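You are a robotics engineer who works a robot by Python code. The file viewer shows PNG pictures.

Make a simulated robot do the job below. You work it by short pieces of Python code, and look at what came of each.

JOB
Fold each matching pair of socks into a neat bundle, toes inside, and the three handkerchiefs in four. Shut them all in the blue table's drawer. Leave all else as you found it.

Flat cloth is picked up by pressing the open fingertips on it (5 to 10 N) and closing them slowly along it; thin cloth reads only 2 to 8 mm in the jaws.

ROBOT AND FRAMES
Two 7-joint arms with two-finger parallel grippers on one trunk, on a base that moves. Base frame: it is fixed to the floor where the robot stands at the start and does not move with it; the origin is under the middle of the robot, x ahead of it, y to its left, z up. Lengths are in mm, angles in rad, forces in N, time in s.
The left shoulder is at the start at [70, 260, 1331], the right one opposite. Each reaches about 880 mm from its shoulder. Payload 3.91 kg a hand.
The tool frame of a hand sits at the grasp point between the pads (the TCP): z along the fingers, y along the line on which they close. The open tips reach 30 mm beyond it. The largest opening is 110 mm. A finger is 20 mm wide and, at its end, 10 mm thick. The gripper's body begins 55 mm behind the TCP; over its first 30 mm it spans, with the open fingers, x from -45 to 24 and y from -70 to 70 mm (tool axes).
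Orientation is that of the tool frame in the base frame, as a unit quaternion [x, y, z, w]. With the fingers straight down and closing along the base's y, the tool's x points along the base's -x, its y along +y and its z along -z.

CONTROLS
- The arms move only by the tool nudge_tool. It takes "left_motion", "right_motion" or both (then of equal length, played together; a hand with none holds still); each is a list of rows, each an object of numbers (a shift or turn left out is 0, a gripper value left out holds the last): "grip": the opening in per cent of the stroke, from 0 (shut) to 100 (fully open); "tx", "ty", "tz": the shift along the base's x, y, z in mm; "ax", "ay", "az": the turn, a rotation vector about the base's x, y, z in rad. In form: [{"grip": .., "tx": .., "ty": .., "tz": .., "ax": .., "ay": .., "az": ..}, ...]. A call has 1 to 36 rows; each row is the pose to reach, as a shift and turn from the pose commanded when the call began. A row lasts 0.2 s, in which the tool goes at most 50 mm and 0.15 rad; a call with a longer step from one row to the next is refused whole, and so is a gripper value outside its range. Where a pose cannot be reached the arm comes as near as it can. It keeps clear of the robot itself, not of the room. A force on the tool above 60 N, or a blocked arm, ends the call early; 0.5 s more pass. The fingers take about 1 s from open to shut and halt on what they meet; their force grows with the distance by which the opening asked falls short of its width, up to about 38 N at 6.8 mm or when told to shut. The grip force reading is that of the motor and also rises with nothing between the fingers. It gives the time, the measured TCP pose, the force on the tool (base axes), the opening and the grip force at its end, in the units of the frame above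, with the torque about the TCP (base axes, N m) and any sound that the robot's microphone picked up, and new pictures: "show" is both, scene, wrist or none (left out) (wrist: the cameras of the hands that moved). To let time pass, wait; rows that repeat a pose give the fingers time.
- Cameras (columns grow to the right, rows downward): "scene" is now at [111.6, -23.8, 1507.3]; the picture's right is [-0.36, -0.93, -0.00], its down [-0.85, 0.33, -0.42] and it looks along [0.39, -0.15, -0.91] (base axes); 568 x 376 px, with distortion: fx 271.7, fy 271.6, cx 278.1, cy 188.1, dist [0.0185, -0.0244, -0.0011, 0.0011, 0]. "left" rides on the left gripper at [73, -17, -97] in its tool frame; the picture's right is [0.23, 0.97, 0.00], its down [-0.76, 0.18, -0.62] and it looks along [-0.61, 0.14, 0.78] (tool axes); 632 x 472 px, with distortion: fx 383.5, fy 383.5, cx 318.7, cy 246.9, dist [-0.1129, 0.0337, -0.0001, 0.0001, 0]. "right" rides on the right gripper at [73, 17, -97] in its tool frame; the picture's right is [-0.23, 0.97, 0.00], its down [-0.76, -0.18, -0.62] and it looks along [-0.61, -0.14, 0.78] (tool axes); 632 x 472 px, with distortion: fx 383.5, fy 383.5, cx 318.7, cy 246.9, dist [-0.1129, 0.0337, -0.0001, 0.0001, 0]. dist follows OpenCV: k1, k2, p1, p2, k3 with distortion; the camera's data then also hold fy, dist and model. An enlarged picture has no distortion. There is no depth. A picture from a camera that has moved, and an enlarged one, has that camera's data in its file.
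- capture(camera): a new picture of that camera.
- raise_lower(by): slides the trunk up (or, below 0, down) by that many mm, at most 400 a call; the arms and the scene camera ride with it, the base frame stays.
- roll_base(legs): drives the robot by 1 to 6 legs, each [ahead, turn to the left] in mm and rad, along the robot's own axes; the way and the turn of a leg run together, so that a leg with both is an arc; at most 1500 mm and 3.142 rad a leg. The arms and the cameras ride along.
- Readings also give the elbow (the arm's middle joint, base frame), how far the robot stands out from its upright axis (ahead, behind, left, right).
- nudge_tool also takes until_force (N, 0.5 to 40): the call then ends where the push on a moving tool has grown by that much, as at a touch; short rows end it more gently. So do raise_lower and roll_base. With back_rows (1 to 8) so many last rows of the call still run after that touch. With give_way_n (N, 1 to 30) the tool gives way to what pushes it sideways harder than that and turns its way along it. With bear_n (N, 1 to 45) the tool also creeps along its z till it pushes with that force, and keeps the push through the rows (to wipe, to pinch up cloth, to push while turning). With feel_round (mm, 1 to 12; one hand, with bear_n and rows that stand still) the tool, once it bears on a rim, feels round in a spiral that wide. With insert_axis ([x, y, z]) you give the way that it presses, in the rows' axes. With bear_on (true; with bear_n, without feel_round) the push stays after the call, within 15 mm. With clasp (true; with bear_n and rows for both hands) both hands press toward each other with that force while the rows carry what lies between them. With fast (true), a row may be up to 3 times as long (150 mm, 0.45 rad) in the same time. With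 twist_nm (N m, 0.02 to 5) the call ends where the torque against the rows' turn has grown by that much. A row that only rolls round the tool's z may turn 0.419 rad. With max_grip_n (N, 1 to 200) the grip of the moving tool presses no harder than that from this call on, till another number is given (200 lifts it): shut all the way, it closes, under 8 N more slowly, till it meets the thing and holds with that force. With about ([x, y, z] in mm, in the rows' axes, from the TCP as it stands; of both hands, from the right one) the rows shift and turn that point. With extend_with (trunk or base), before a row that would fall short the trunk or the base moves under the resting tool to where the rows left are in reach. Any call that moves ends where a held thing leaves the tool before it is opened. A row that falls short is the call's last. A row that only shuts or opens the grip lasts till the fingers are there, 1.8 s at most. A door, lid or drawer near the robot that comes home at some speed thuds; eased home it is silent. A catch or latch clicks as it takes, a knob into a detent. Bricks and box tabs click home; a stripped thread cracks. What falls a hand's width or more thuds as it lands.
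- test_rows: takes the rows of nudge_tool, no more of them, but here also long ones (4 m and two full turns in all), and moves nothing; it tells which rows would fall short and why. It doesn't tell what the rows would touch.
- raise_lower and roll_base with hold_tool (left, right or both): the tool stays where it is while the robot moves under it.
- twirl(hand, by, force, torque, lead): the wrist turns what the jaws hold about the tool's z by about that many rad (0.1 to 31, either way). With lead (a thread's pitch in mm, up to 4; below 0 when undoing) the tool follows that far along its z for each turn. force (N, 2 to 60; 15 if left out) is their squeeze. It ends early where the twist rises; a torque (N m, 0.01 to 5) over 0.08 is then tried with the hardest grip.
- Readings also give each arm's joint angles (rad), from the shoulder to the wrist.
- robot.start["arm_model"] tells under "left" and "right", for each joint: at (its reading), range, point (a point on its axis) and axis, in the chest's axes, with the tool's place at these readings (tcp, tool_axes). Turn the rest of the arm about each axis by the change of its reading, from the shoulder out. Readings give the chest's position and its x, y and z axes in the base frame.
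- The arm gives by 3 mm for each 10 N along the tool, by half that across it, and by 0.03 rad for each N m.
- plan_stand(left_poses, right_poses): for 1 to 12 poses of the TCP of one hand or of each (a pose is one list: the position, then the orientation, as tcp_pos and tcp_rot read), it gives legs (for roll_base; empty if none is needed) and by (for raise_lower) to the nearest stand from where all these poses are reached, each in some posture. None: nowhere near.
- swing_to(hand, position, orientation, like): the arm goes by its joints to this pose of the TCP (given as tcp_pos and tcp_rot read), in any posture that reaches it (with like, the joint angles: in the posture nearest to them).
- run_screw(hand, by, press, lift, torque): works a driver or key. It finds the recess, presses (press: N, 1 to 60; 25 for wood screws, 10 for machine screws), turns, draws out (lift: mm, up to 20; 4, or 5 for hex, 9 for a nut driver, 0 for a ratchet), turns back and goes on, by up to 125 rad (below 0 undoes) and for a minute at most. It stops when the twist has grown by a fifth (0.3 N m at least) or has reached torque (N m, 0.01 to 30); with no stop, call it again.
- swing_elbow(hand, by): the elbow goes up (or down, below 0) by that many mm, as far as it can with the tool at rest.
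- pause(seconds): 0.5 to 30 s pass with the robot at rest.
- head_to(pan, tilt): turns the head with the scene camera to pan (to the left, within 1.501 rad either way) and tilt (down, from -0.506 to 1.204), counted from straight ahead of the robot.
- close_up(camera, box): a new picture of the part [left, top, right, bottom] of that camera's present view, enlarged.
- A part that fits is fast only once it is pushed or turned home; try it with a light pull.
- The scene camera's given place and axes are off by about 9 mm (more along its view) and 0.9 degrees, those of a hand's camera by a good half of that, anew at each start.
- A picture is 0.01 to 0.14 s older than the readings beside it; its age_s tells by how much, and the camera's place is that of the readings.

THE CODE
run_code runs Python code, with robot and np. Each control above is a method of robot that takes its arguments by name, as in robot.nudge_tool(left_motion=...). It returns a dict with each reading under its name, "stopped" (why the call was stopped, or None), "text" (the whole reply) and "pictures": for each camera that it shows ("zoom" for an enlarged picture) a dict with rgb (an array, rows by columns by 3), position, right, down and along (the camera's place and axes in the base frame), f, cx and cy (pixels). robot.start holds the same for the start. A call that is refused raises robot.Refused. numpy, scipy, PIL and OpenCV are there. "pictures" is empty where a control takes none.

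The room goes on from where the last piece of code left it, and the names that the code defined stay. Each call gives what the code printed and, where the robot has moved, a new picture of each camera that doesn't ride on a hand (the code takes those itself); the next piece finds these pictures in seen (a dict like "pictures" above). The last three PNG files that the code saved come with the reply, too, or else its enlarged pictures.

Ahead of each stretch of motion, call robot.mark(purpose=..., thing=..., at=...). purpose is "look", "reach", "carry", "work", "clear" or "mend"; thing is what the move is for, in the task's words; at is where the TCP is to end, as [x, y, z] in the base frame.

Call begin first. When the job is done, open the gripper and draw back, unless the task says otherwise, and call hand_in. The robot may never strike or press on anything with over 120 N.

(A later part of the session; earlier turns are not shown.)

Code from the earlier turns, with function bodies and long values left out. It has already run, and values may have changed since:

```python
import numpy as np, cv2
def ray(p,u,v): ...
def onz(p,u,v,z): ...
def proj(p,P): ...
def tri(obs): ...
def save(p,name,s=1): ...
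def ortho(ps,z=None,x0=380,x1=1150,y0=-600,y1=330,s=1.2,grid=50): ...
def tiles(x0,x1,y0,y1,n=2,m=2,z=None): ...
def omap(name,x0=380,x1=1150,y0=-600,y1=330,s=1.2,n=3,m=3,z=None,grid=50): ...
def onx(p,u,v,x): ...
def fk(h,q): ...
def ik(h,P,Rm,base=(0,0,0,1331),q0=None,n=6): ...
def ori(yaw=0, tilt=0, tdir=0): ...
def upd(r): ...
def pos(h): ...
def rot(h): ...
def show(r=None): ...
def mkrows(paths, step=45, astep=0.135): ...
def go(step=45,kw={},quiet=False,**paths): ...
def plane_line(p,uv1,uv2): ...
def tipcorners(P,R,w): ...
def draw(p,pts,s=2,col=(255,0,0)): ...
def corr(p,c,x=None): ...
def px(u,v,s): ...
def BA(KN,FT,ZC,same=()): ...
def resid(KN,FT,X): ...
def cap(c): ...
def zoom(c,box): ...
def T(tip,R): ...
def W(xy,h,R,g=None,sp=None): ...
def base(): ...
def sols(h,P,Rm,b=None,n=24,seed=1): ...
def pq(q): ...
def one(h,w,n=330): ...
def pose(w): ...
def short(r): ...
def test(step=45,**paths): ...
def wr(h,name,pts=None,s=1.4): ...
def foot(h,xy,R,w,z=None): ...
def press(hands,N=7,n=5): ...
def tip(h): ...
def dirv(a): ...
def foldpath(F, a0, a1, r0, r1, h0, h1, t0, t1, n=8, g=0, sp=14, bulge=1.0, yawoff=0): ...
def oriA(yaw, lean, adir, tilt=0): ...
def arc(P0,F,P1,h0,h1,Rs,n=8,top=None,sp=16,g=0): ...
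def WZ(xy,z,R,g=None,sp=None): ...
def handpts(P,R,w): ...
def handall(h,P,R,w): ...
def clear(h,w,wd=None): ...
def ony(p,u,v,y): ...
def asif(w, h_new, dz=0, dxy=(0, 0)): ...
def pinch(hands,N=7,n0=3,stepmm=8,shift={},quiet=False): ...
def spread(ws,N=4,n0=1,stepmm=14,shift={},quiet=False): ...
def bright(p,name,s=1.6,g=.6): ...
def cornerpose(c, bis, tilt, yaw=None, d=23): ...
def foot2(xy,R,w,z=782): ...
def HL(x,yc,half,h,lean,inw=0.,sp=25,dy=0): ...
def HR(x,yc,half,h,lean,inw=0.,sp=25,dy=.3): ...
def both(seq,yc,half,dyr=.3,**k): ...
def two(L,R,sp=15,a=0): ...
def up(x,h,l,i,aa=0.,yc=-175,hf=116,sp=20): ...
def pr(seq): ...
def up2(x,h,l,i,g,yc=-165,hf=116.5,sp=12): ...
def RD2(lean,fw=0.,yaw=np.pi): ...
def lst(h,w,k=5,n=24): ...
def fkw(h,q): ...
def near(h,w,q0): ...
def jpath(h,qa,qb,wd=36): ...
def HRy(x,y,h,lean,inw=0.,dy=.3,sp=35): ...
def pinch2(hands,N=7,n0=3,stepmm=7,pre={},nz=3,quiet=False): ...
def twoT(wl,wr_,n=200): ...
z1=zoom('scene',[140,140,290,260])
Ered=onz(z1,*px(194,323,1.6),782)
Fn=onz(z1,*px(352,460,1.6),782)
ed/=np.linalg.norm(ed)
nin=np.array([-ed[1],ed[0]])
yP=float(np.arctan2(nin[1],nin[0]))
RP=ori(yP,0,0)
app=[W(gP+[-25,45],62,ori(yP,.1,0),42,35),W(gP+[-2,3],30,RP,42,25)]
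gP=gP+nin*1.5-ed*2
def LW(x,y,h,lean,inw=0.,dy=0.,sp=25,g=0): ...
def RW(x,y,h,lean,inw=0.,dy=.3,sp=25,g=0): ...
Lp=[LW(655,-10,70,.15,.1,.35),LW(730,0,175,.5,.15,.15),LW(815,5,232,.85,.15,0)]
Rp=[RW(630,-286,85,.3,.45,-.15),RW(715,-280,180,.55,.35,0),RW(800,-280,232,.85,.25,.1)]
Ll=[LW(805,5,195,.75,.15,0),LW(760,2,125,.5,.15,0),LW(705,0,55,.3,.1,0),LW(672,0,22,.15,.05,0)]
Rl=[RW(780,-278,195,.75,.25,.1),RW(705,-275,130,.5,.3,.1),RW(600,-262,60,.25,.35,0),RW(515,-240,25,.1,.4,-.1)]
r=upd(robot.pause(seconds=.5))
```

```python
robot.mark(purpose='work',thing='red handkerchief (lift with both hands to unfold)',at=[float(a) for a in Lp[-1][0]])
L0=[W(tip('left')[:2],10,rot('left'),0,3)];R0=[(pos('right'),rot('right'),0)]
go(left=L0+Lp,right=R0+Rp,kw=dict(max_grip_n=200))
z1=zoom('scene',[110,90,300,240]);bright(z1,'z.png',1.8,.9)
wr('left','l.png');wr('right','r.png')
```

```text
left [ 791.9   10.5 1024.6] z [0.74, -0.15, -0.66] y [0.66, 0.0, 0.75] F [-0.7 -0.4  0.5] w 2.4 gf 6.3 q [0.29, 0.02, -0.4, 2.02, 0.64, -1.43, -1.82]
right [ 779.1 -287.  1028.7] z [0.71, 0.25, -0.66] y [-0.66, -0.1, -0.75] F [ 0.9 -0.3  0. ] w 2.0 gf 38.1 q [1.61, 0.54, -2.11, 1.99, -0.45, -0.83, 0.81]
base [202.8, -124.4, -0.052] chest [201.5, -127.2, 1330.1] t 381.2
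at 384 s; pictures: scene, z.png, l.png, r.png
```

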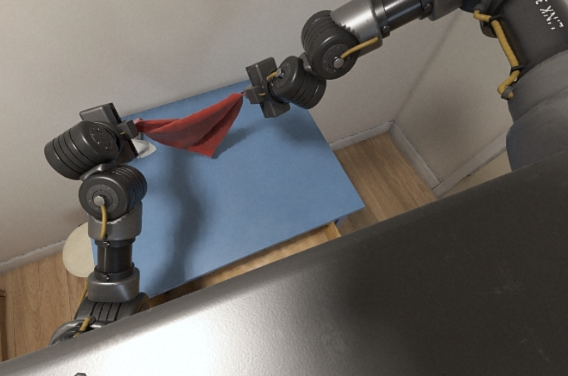

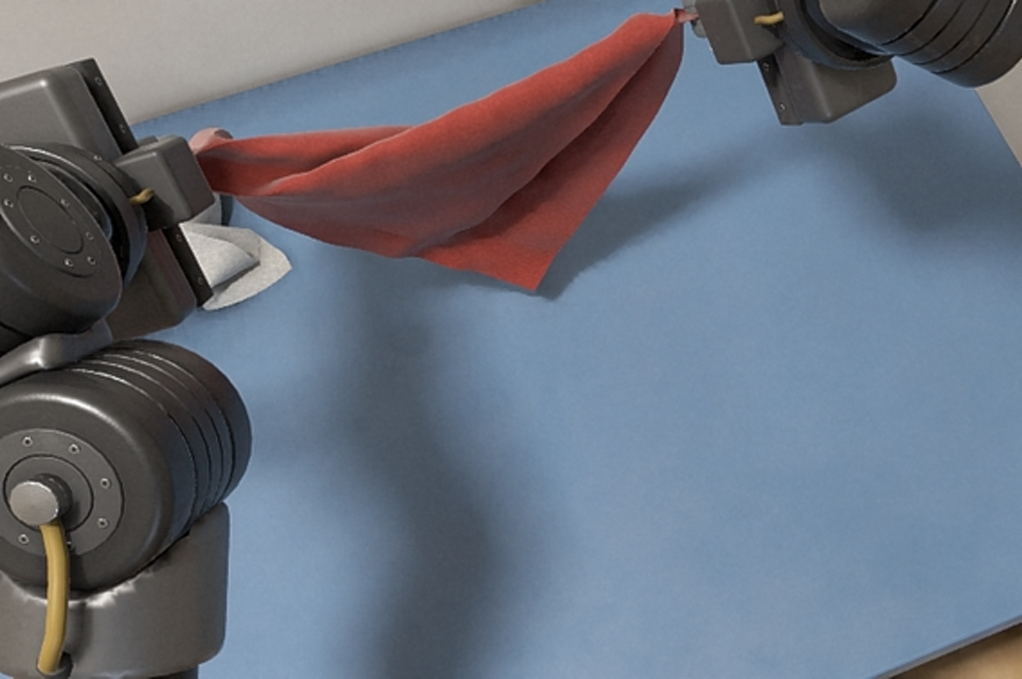

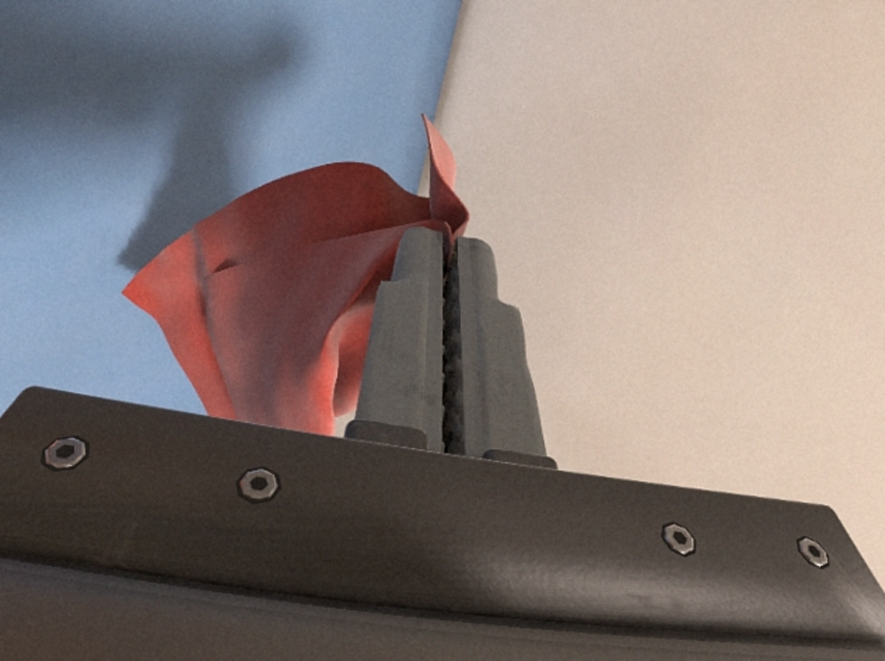

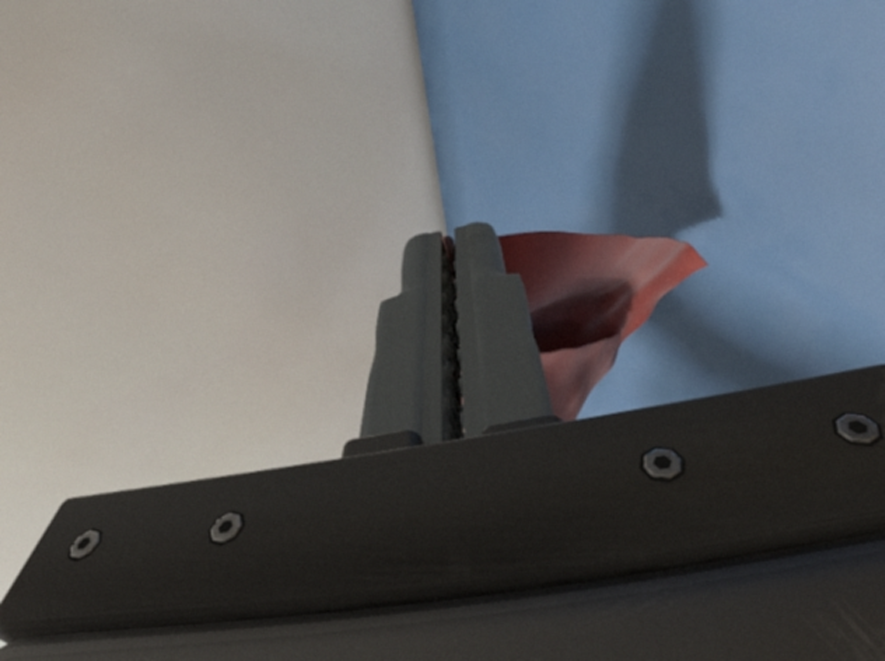

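```python
pl=cap('left');prr=cap('right')
print('D2',tri([(pl,*px(123,292,1.4)),(prr,*px(708,264,1.4)),(z1,*px(537,291,1.8))]))
print('D1?',tri([(pl,*px(207,275,1.4)),(z1,*px(420,258,1.8))]),tri([(pl,*px(197,233,1.4)),(z1,*px(420,258,1.8))]))
z2=zoom('left',[70,60,350,310]);bright(z2,'l.png',1.7,.75)
z3=zoom('scene',[130,85,255,170]);bright(z3,'z.png',1.9,.8)
```

```text
D2 (array([ 789.19, -140.29,  818.1 ]), [4.4, 1.2, 3.5])
D1? (array([803.76, -84.99, 881.07]), [3.4, 3.4]) (array([816.64, -81.84, 857.67]), [0.9, 0.9])
at 387 s; pictures: l.png, z.png
```

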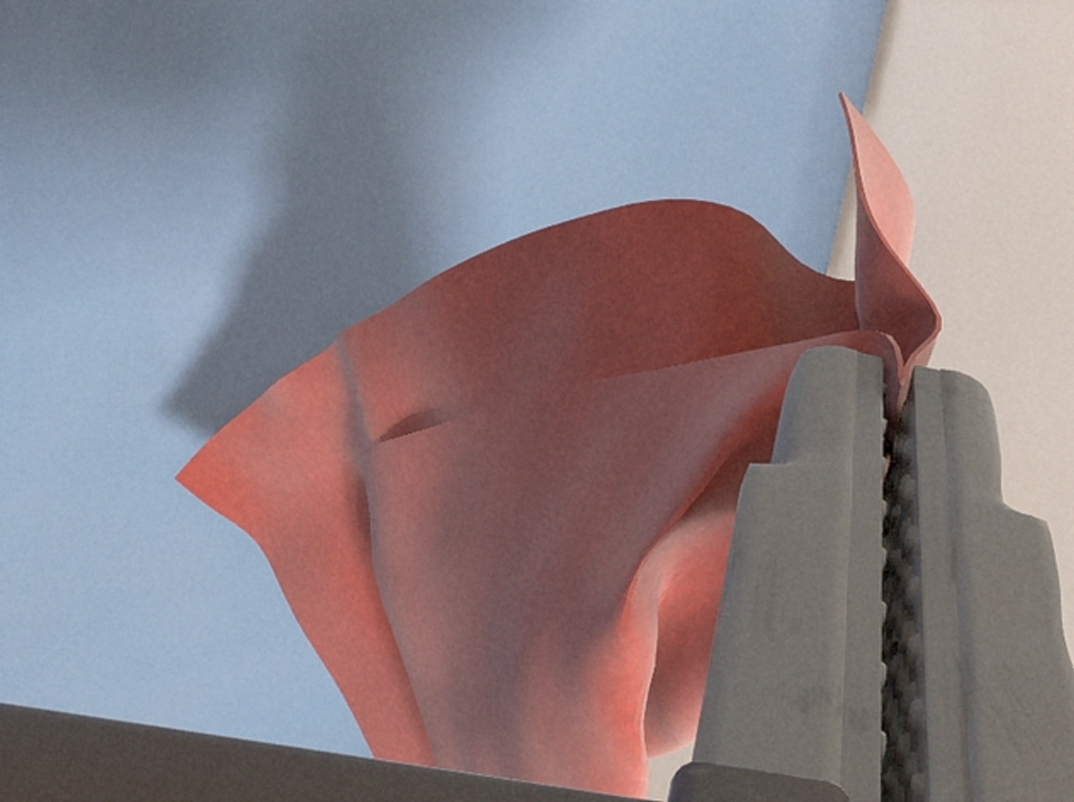

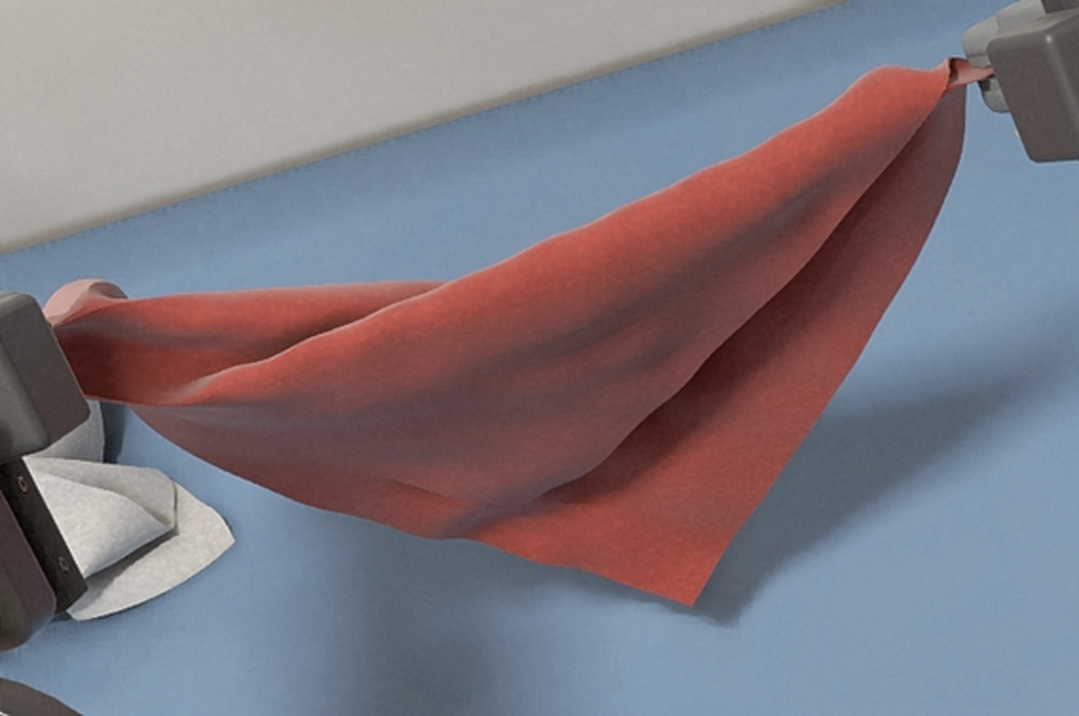

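```python
La=[LW(818,5,190,.8,.15,0,20),LW(778,4,172,.7,.15,0,14)]
Ra=[RW(800,-280,190,.8,.25,.1,20),RW(750,-279,172,.7,.27,.1,14)]
robot.mark(purpose='work',thing='red handkerchief (lay it out)',at=[float(a) for a in Ll[-1][0]])
go(left=La,right=Ra,quiet=True)
z1=zoom('scene',[120,100,300,240]);bright(z1,'z.png',1.8,.9)
wr('left','l.png');wr('right','r.png')
```

```text
at 390 s; pictures: scene, z.png, l.png, r.png
```

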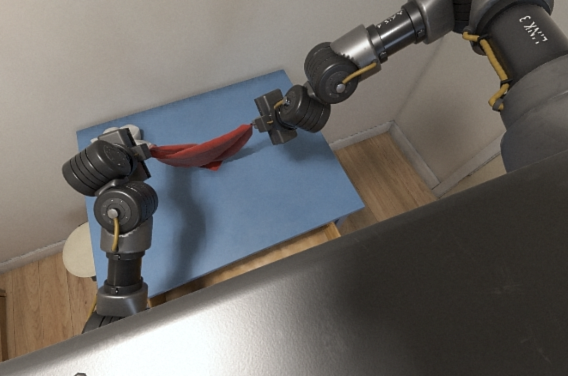

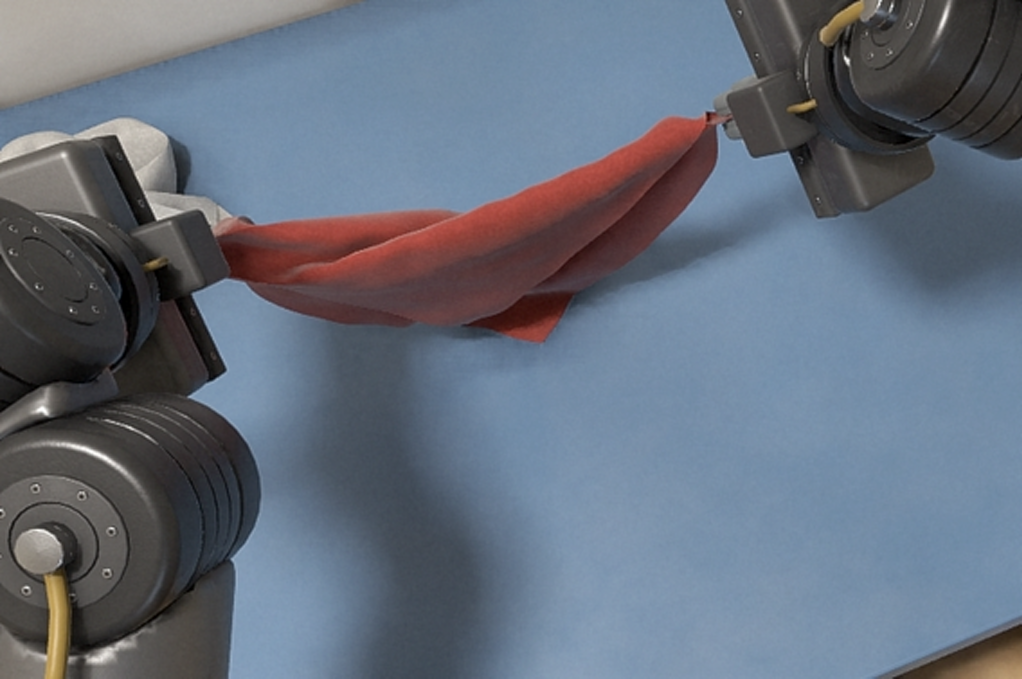

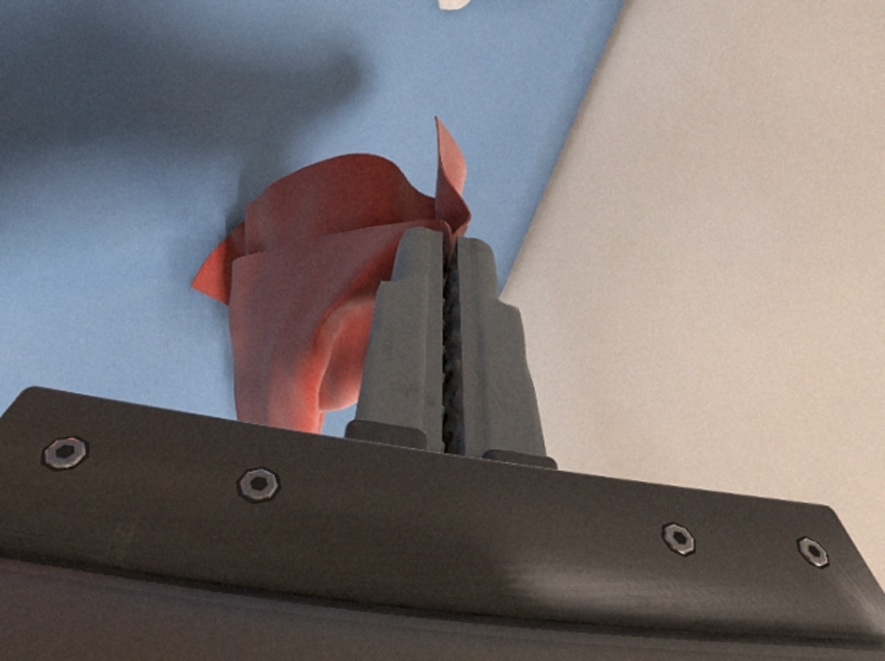

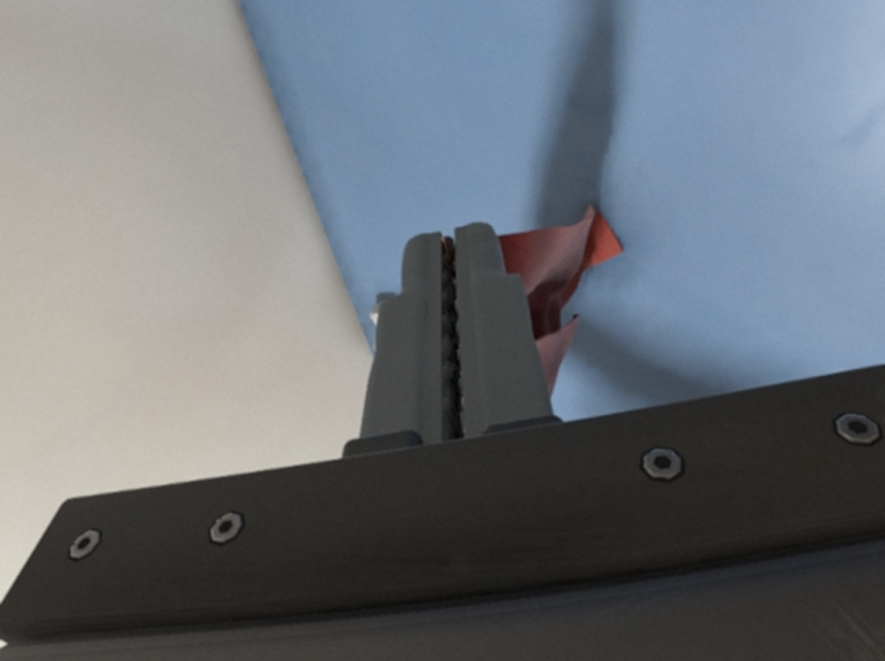

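```python
pl=cap('left');prr=cap('right')
print('D2',tri([(pl,*px(192,287,1.4)),(prr,*px(623,251,1.4)),(z1,*px(544,343,1.8))]))
print('knee',tri([(prr,*px(591,206,1.4)),(z1,*px(574,293,1.8))]))
print('D1',tri([(prr,*px(578,315,1.4)),(pl,*px(233,260,1.4))]))
z2=zoom('right',[350,120,470,300]);bright(z2,'r.png',1.5,.75)
z2=zoom('left',[120,90,300,260]);bright(z2,'l.png',1.5,.75)
```

```text
D2 (array([ 757.87, -140.08,  780.47]), [0.5, 2.3, 2.6])
knee (array([ 780.61, -169.84,  786.21]), [1.4, 1.4])
D1 (array([772.32, -99.45, 811.67]), [0.3, 0.3])
at 390 s; pictures: r.png, l.png
```

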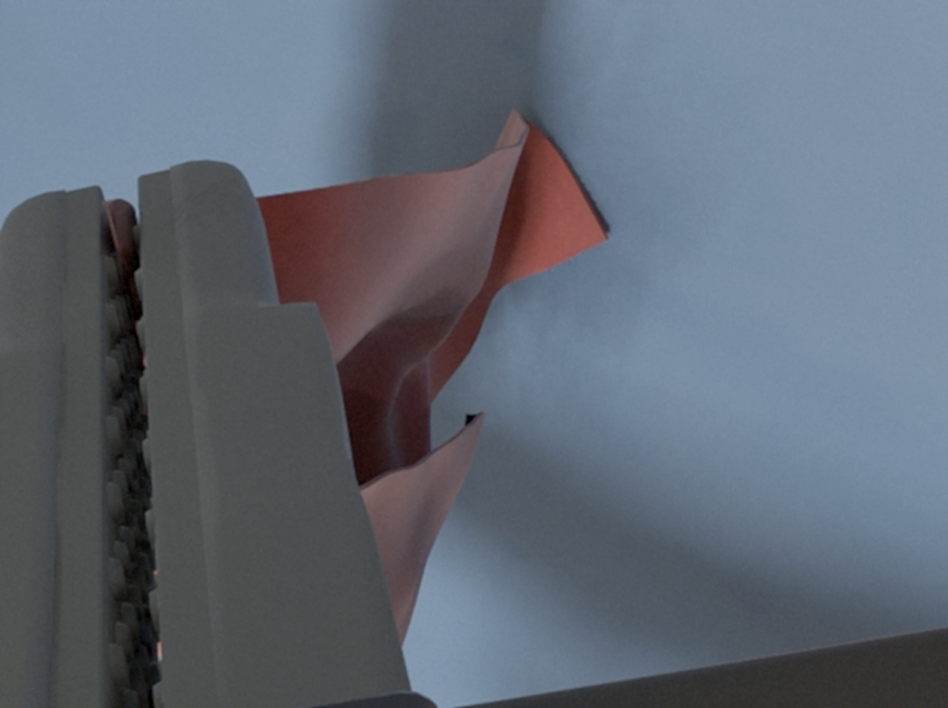

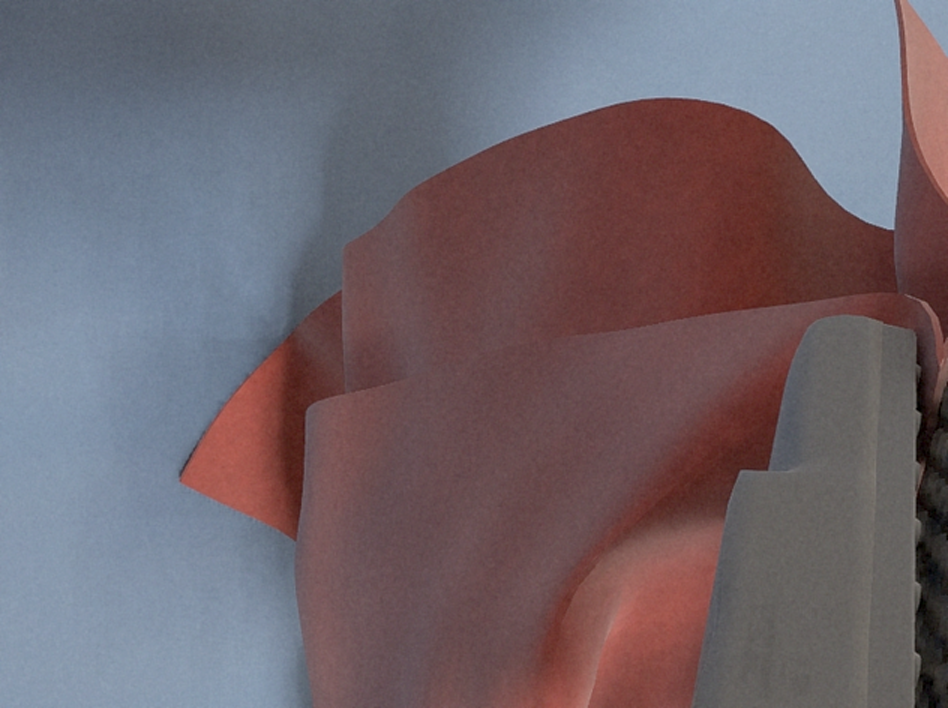

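```python
Lb=[LW(740,-8,200,.75,.15,0,25),LW(622,-38,198,.75,.15,.1,30),LW(640,-38,170,.7,.15,.1,18),LW(690,-35,120,.55,.1,.15,20),LW(748,-28,52,.35,.05,.2,20),LW(778,-22,20,.2,0,.25,16)]
Rb=[RW(725,-291,200,.75,.27,.1,25),RW(655,-320,198,.75,.27,.2,30),RW(678,-319,170,.7,.27,.2,18),RW(745,-311,122,.6,.3,.2,20),RW(822,-300,56,.5,.35,.2,20),RW(862,-291,26,.45,.35,.2,16)]
for a,b in zip(Lb,Rb): print(round(float(np.linalg.norm(a[0]+30*a[1][:,2]-b[0]-30*b[1][:,2]))),end=' ')
r=test(left=Lb,right=Rb)
print(clear('left',Lb[-1],30),clear('right',Rb[-1],30))
```

```text
283 284 284 281 282 282 25 rows: every row is in reach
{'top': 12, 'front': 436, 'lside': 171, 'rside': 339, 'floor': 181} {'top': 10, 'front': 495, 'lside': 452, 'rside': 135, 'floor': 223}
at 390 s; pictures: scene
```

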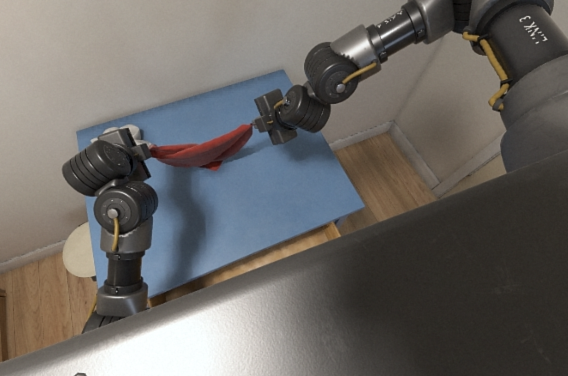

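```python
Lb=[LW(740,-8,200,.75,.15,0,25),LW(612,-38,198,.75,.15,.1,30),LW(628,-38,170,.62,.15,.1,18),LW(672,-35,122,.3,.05,.15,20),LW(725,-30,62,-.1,0,.2,20),LW(765,-24,24,-.3,0,.25,14)]
Rb=[RW(725,-291,200,.75,.27,.1,25),RW(648,-320,198,.75,.27,.2,30),RW(670,-319,170,.7,.27,.2,18),RW(732,-312,122,.55,.3,.2,20),RW(806,-302,60,.4,.35,.2,20),RW(850,-293,26,.3,.35,.2,16)]
r=test(left=Lb,right=Rb)
if 'every row' in r['text']:
    go(left=Lb,right=Rb)
    z1=zoom('scene',[120,100,320,260]);bright(z1,'z.png',1.8,.9)
    save(ortho([z1],783,540,920,-380,140,2.0,50),'o.png')
    wr('left','l.png')
```

```text
24 rows: every row is in reach
left [774.2 -24.5 829.6] z [-0.3, 0.0, -0.95] y [0.93, 0.24, -0.29] F [-0.4 -0.5  0.5] w 2.4 gf 6.6 q [0.71, -0.19, -0.27, 0.74, 0.64, -1.8, -1.61]
right [ 844.2 -302.7  830.3] z [0.21, 0.34, -0.92] y [-0.94, -0.21, -0.29] F [ 0.7 -0.4  0.2] w 2.0 gf 37.6 q [1.3, 0.24, -2.13, 0.93, -0.5, 0.22, 0.58]
base [202.8, -124.4, -0.052] chest [201.9, -128.0, 1330.9] t 395.5
at 396 s; pictures: scene, z.png, o.png, l.png
```

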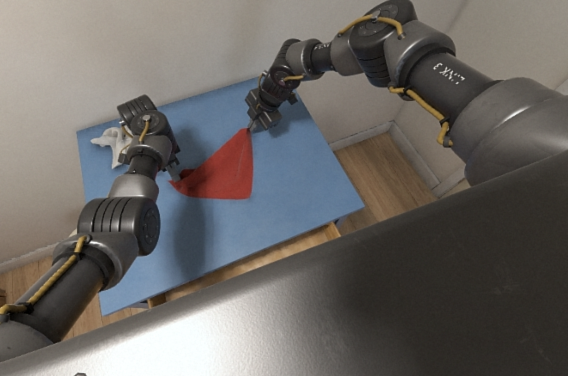

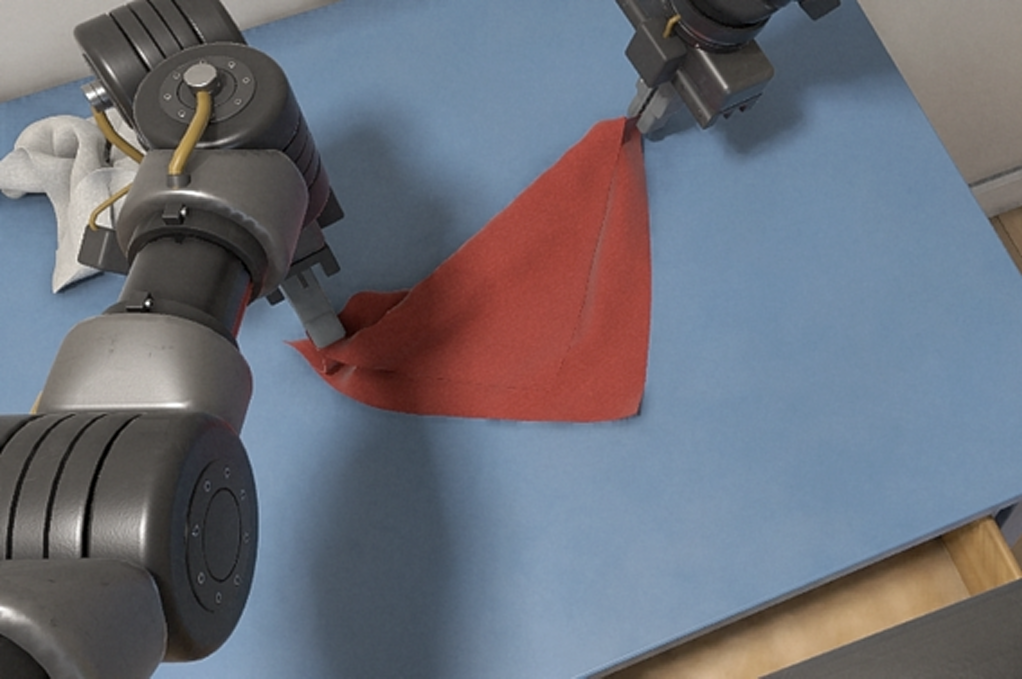

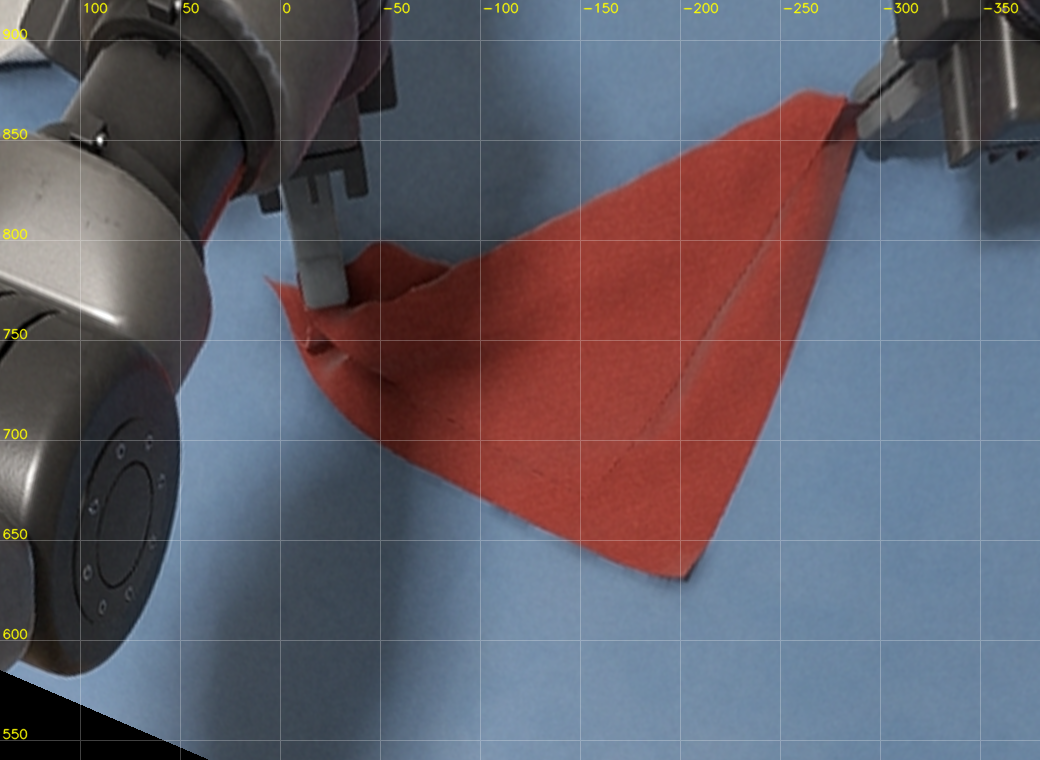

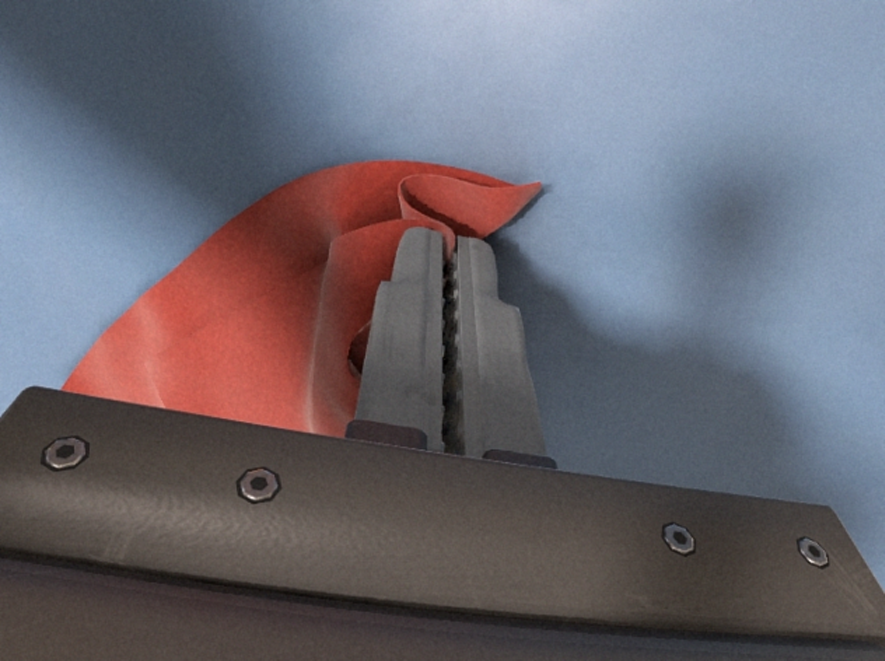

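```python
Lc=[LW(800,-20,22,-.12,0,.1,12),LW(830,-17,16,.08,0,-.1,12)]
Rc=[RW(858,-292,20,.3,.35,.2,12),RW(862,-292,14,.3,.35,.2,12)]
r=test(left=Lc,right=Rc)
if 'every row' in r['text']:
    go(left=Lc,right=Rc,quiet=True)
    z1=zoom('scene',[120,100,320,260]);bright(z1,'z.png',1.8,.9)
    save(ortho([z1],783,540,920,-380,140,2.0,50),'o.png')
    wr('left','l.png')
```

```text
6 rows: every row is in reach
at 397 s; pictures: scene, z.png, o.png, l.png
```

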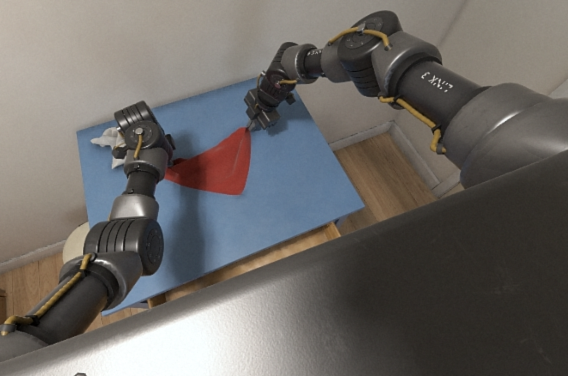

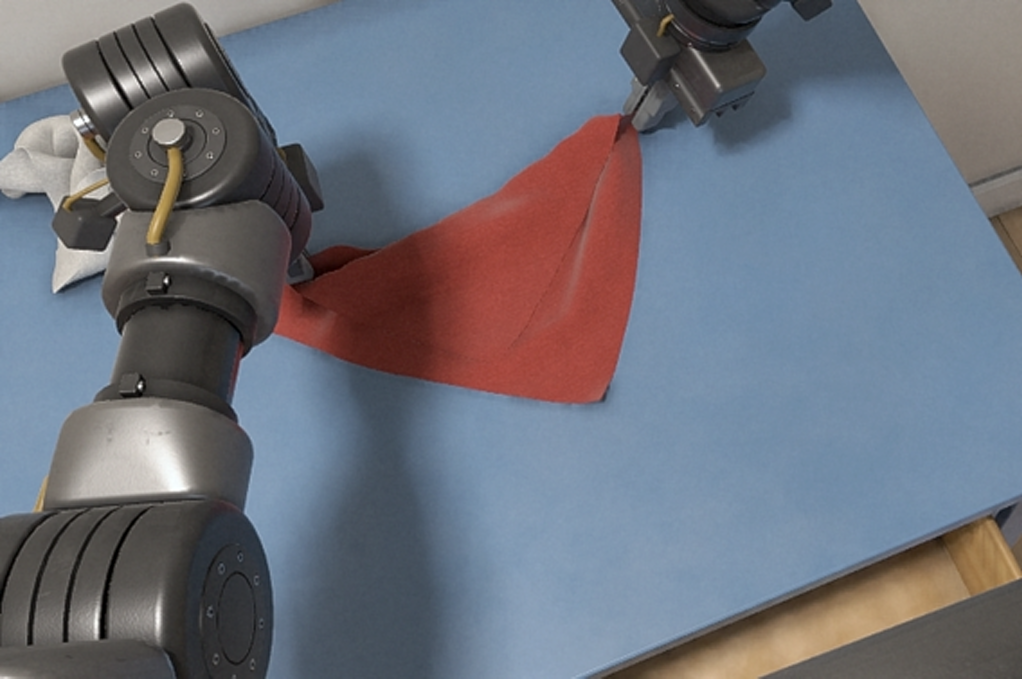

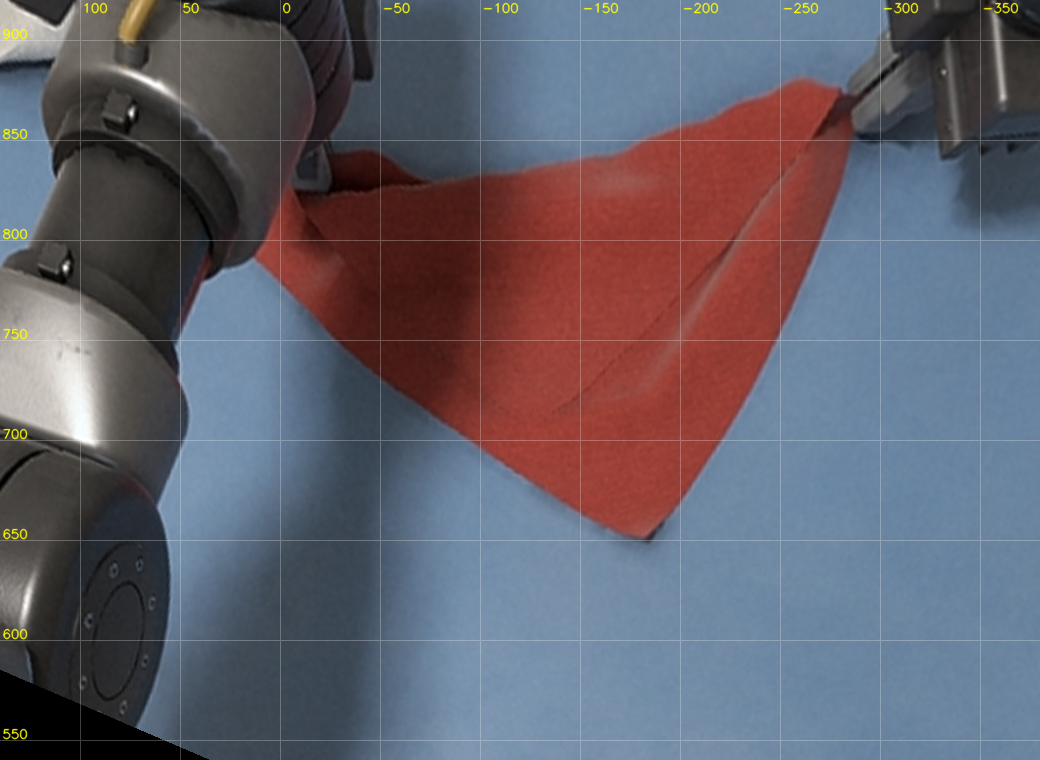

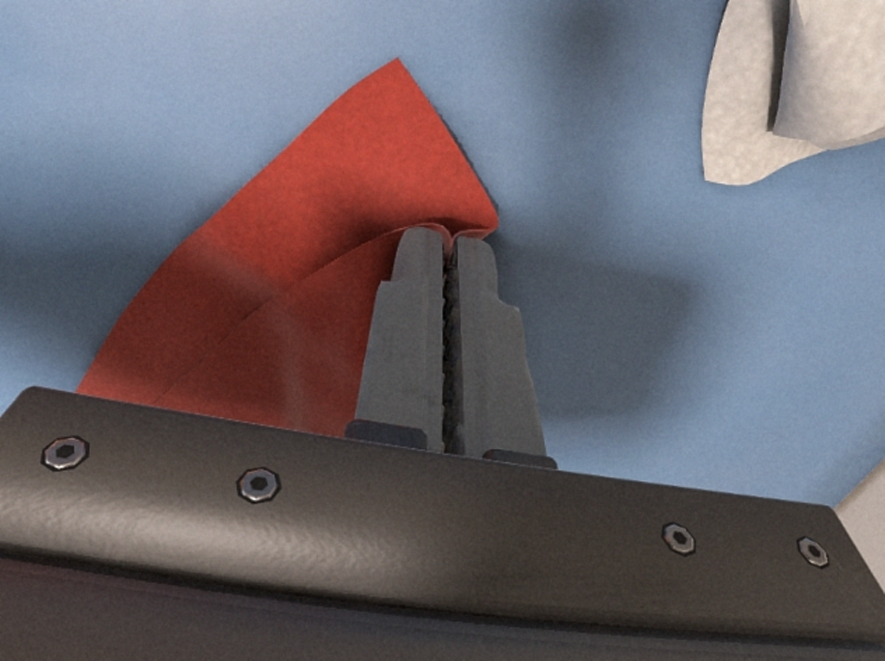

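```python
pl=cap('left')
Er=onz(pl,*px(398,58,1.4),782);print('E',Er,'fold',onz(pl,*px(499,218,1.4),783))
for uv in [(400,236),(330,265),(245,318),(160,402)]: print('top edge',onz(pl,*px(*uv,1.4),786))
for uv in [(330,110),(245,187),(150,285),(80,390)]: print('edge',onz(pl,*px(*uv,1.4),782))
save(ortho([pl],783,690,890,-130,70,4.5,25),'o.png')
z2=zoom('scene',[175,150,265,210]);bright(z2,'z.png',1.6,.8)
```

```text
E [814.59  31.86 782.  ] fold [846.32  -6.33 783.  ]
top edge [818.94 -13.   786.  ]
top edge [799.85 -23.86 786.  ]
top edge [774.21 -44.43 786.  ]
top edge [741.31 -82.66 786.  ]
edge [798.98  18.11 782.  ]
edge [776.82  -3.93 782.  ]
edge [745.8  -37.09 782.  ]
edge [712.14 -82.81 782.  ]
at 397 s; pictures: o.png, z.png
```

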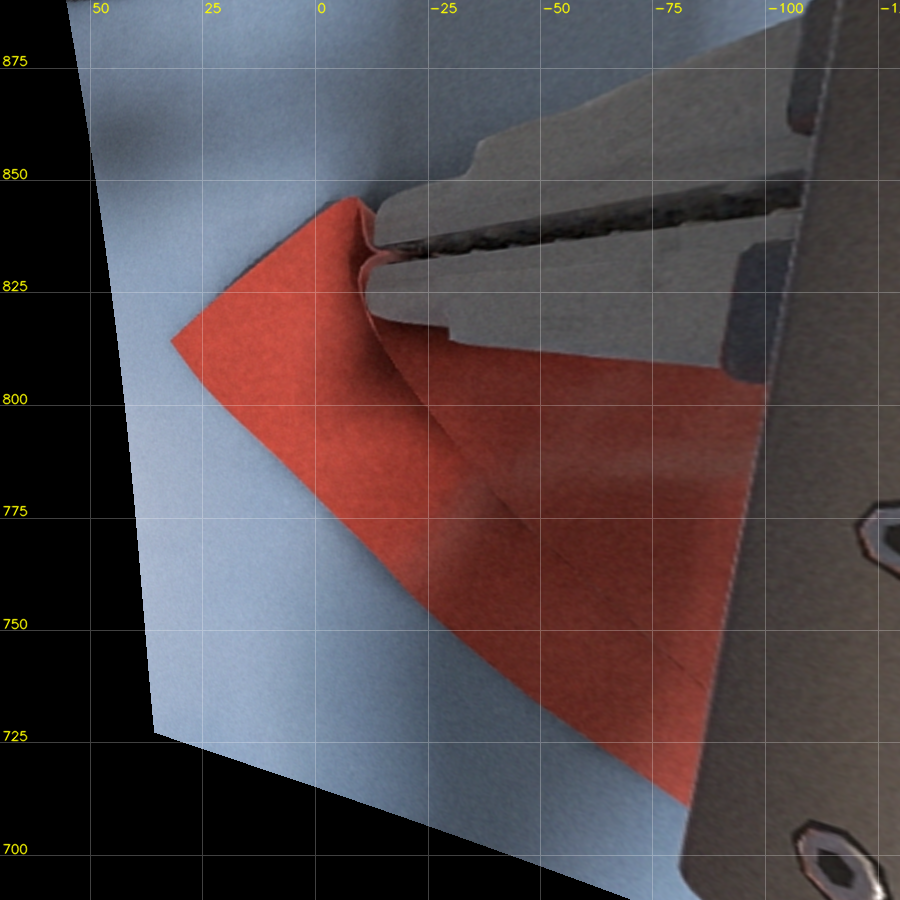

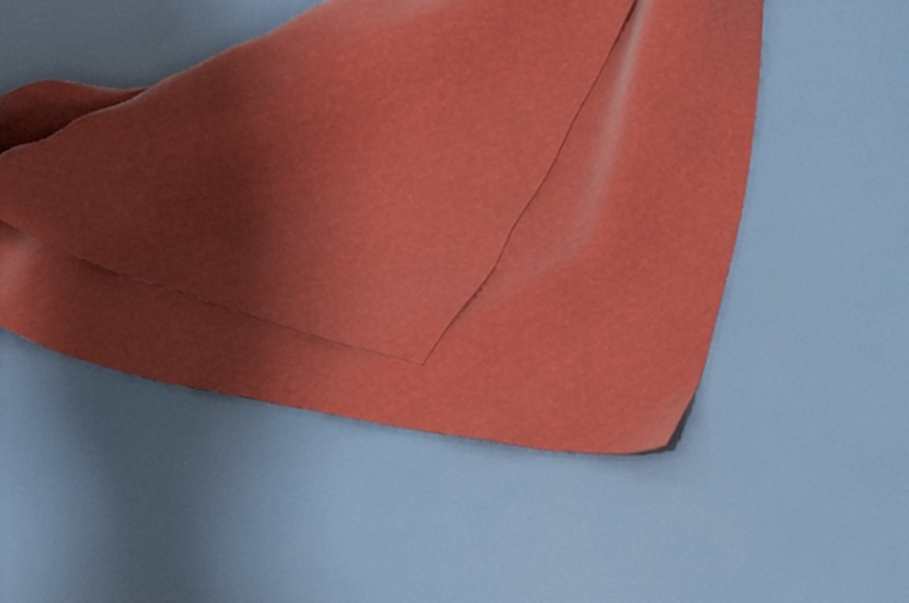

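```python
D2=onz(z2,*px(668,447,1.6),785);print(D2)
aL=np.radians(-138);aR=np.radians(55)
gL=Er[:2]+dirv(aL+np.pi/2)*26+dirv(aL)*12;gR=D2[:2]+dirv(aR-np.pi/2)*27+dirv(aR)*13
RL=ori(aL,0,0);RR=ori(aR,0,0);print(gL,gR)
Ld=[LW(833,-18,15,.1,0,-.1,3,g=12),LW(858,-24,15,.25,0,-.15,9,g=16),LW(858,-18,50,.25,0,-.3,20,g=30),W(gL+[0,0],48,RL,40,25),W(gL,34,RL,40,25)]
Rd=[RW(862,-292,14,.3,.35,.2,5,g=12),RW(866,-305,20,.3,.35,.2,9,g=22),RW(850,-305,60,.3,.3,.1,25,g=30),W(gR+[30,-25],60,ori(aR+.1,.1,aR),40,35),W(gR,34,RR,40,25)]
r=test(left=Ld+[W(gL,8,RL,40)],right=Rd+[W(gR,8,RR,40)])
if 'every row' in r['text']:
    robot.mark(purpose='reach',thing='red handkerchief (two neighbouring corners)',at=[float(a) for a in W(gL,5,RL)[0]])
    go(left=Ld,right=Rd,quiet=True)
    pl=wr('left','l.png',foot2(gL,RL,40));prr=wr('right','r.png',foot2(gR,RR,40))
```

```text
[ 649.32 -182.96  785.  ]
[823.07   4.51] [ 678.89 -187.8 ]
15 rows: every row is in reach
at 401 s; pictures: scene, l.png, r.png
```

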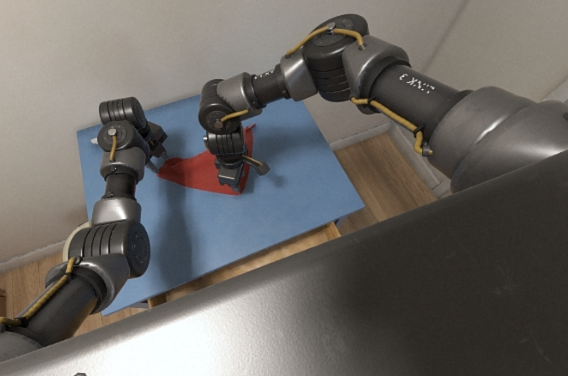

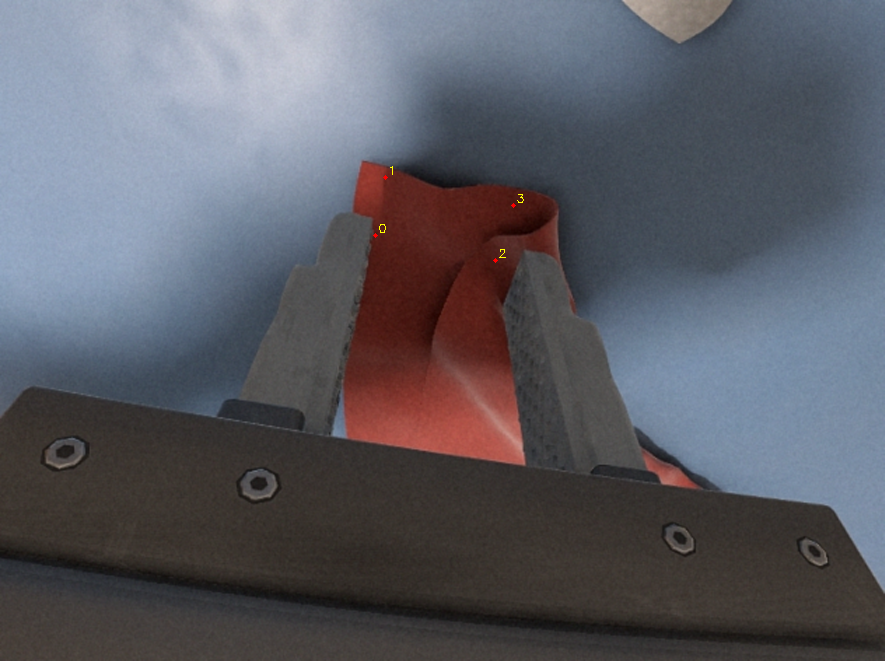

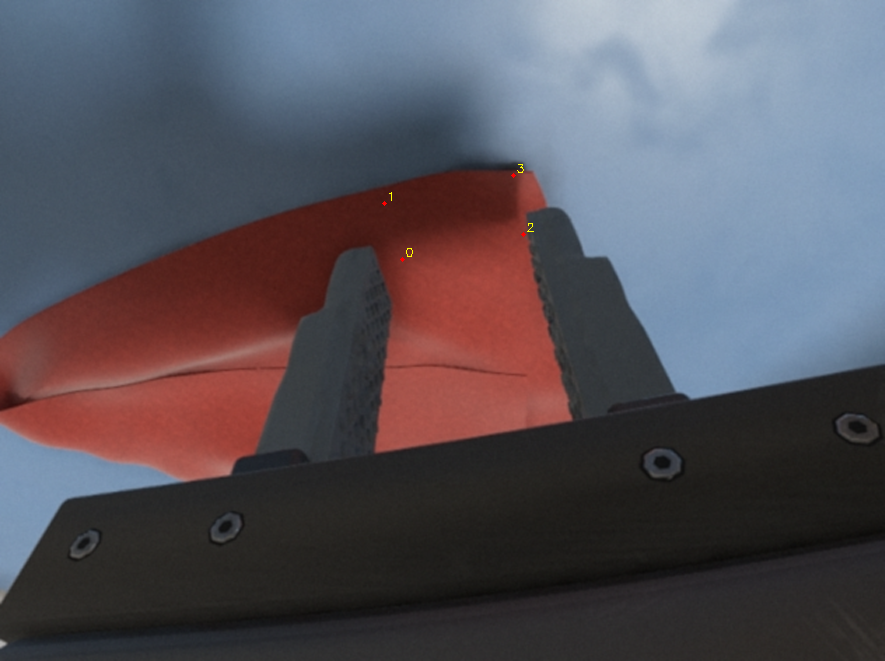

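```python
Er=onz(pl,*px(362,161,1.4),782);e2=onz(pl,*px(344,400,1.4),782);s2=onz(pl,*px(490,184,1.4),782);print(Er,e2,s2)
print('top edge',[np.round(onz(pl,*px(*uv,1.4),z)) for uv,z in [((490,240),795),((460,268),790),((432,350),785)]])
D2=onz(prr,*px(534,171,1.4),785);print(D2,onz(prr,*px(380,187,1.4),782),onz(prr,*px(570,415,1.4),782))
nL=dirv(aL+np.pi/2);nR=dirv(aR-np.pi/2)
gL=Er[:2]+nL*20.5+dirv(aL)*11;gR=D2[:2]+nR*22+dirv(aR)*11
Le=[W(gL-nL*7,28,RL,20,12),W(gL-nL*7,9,RL,20,10),W(gL,8,RL,34,3.5)]
Re=[W(gR,28,RR,36,12),W(gR,14,RR,35,10),W(gR,9,RR,35,5)]
go(left=Le,right=Re,quiet=True)
pl=wr('left','l.png');prr=wr('right','r.png')
```

```text
[814.45  33.89 782.  ] [744.61 -37.29 782.  ] [841.69   6.08 782.  ]
top edge [array([834.,  -4., 795.]), array([820.,  -9., 790.]), array([791., -35., 785.])]
[ 651.33 -181.85  785.  ] [ 686.26 -211.69  782.  ] [711.77 -93.05 782.  ]
at 403 s; pictures: scene, l.png, r.png
```

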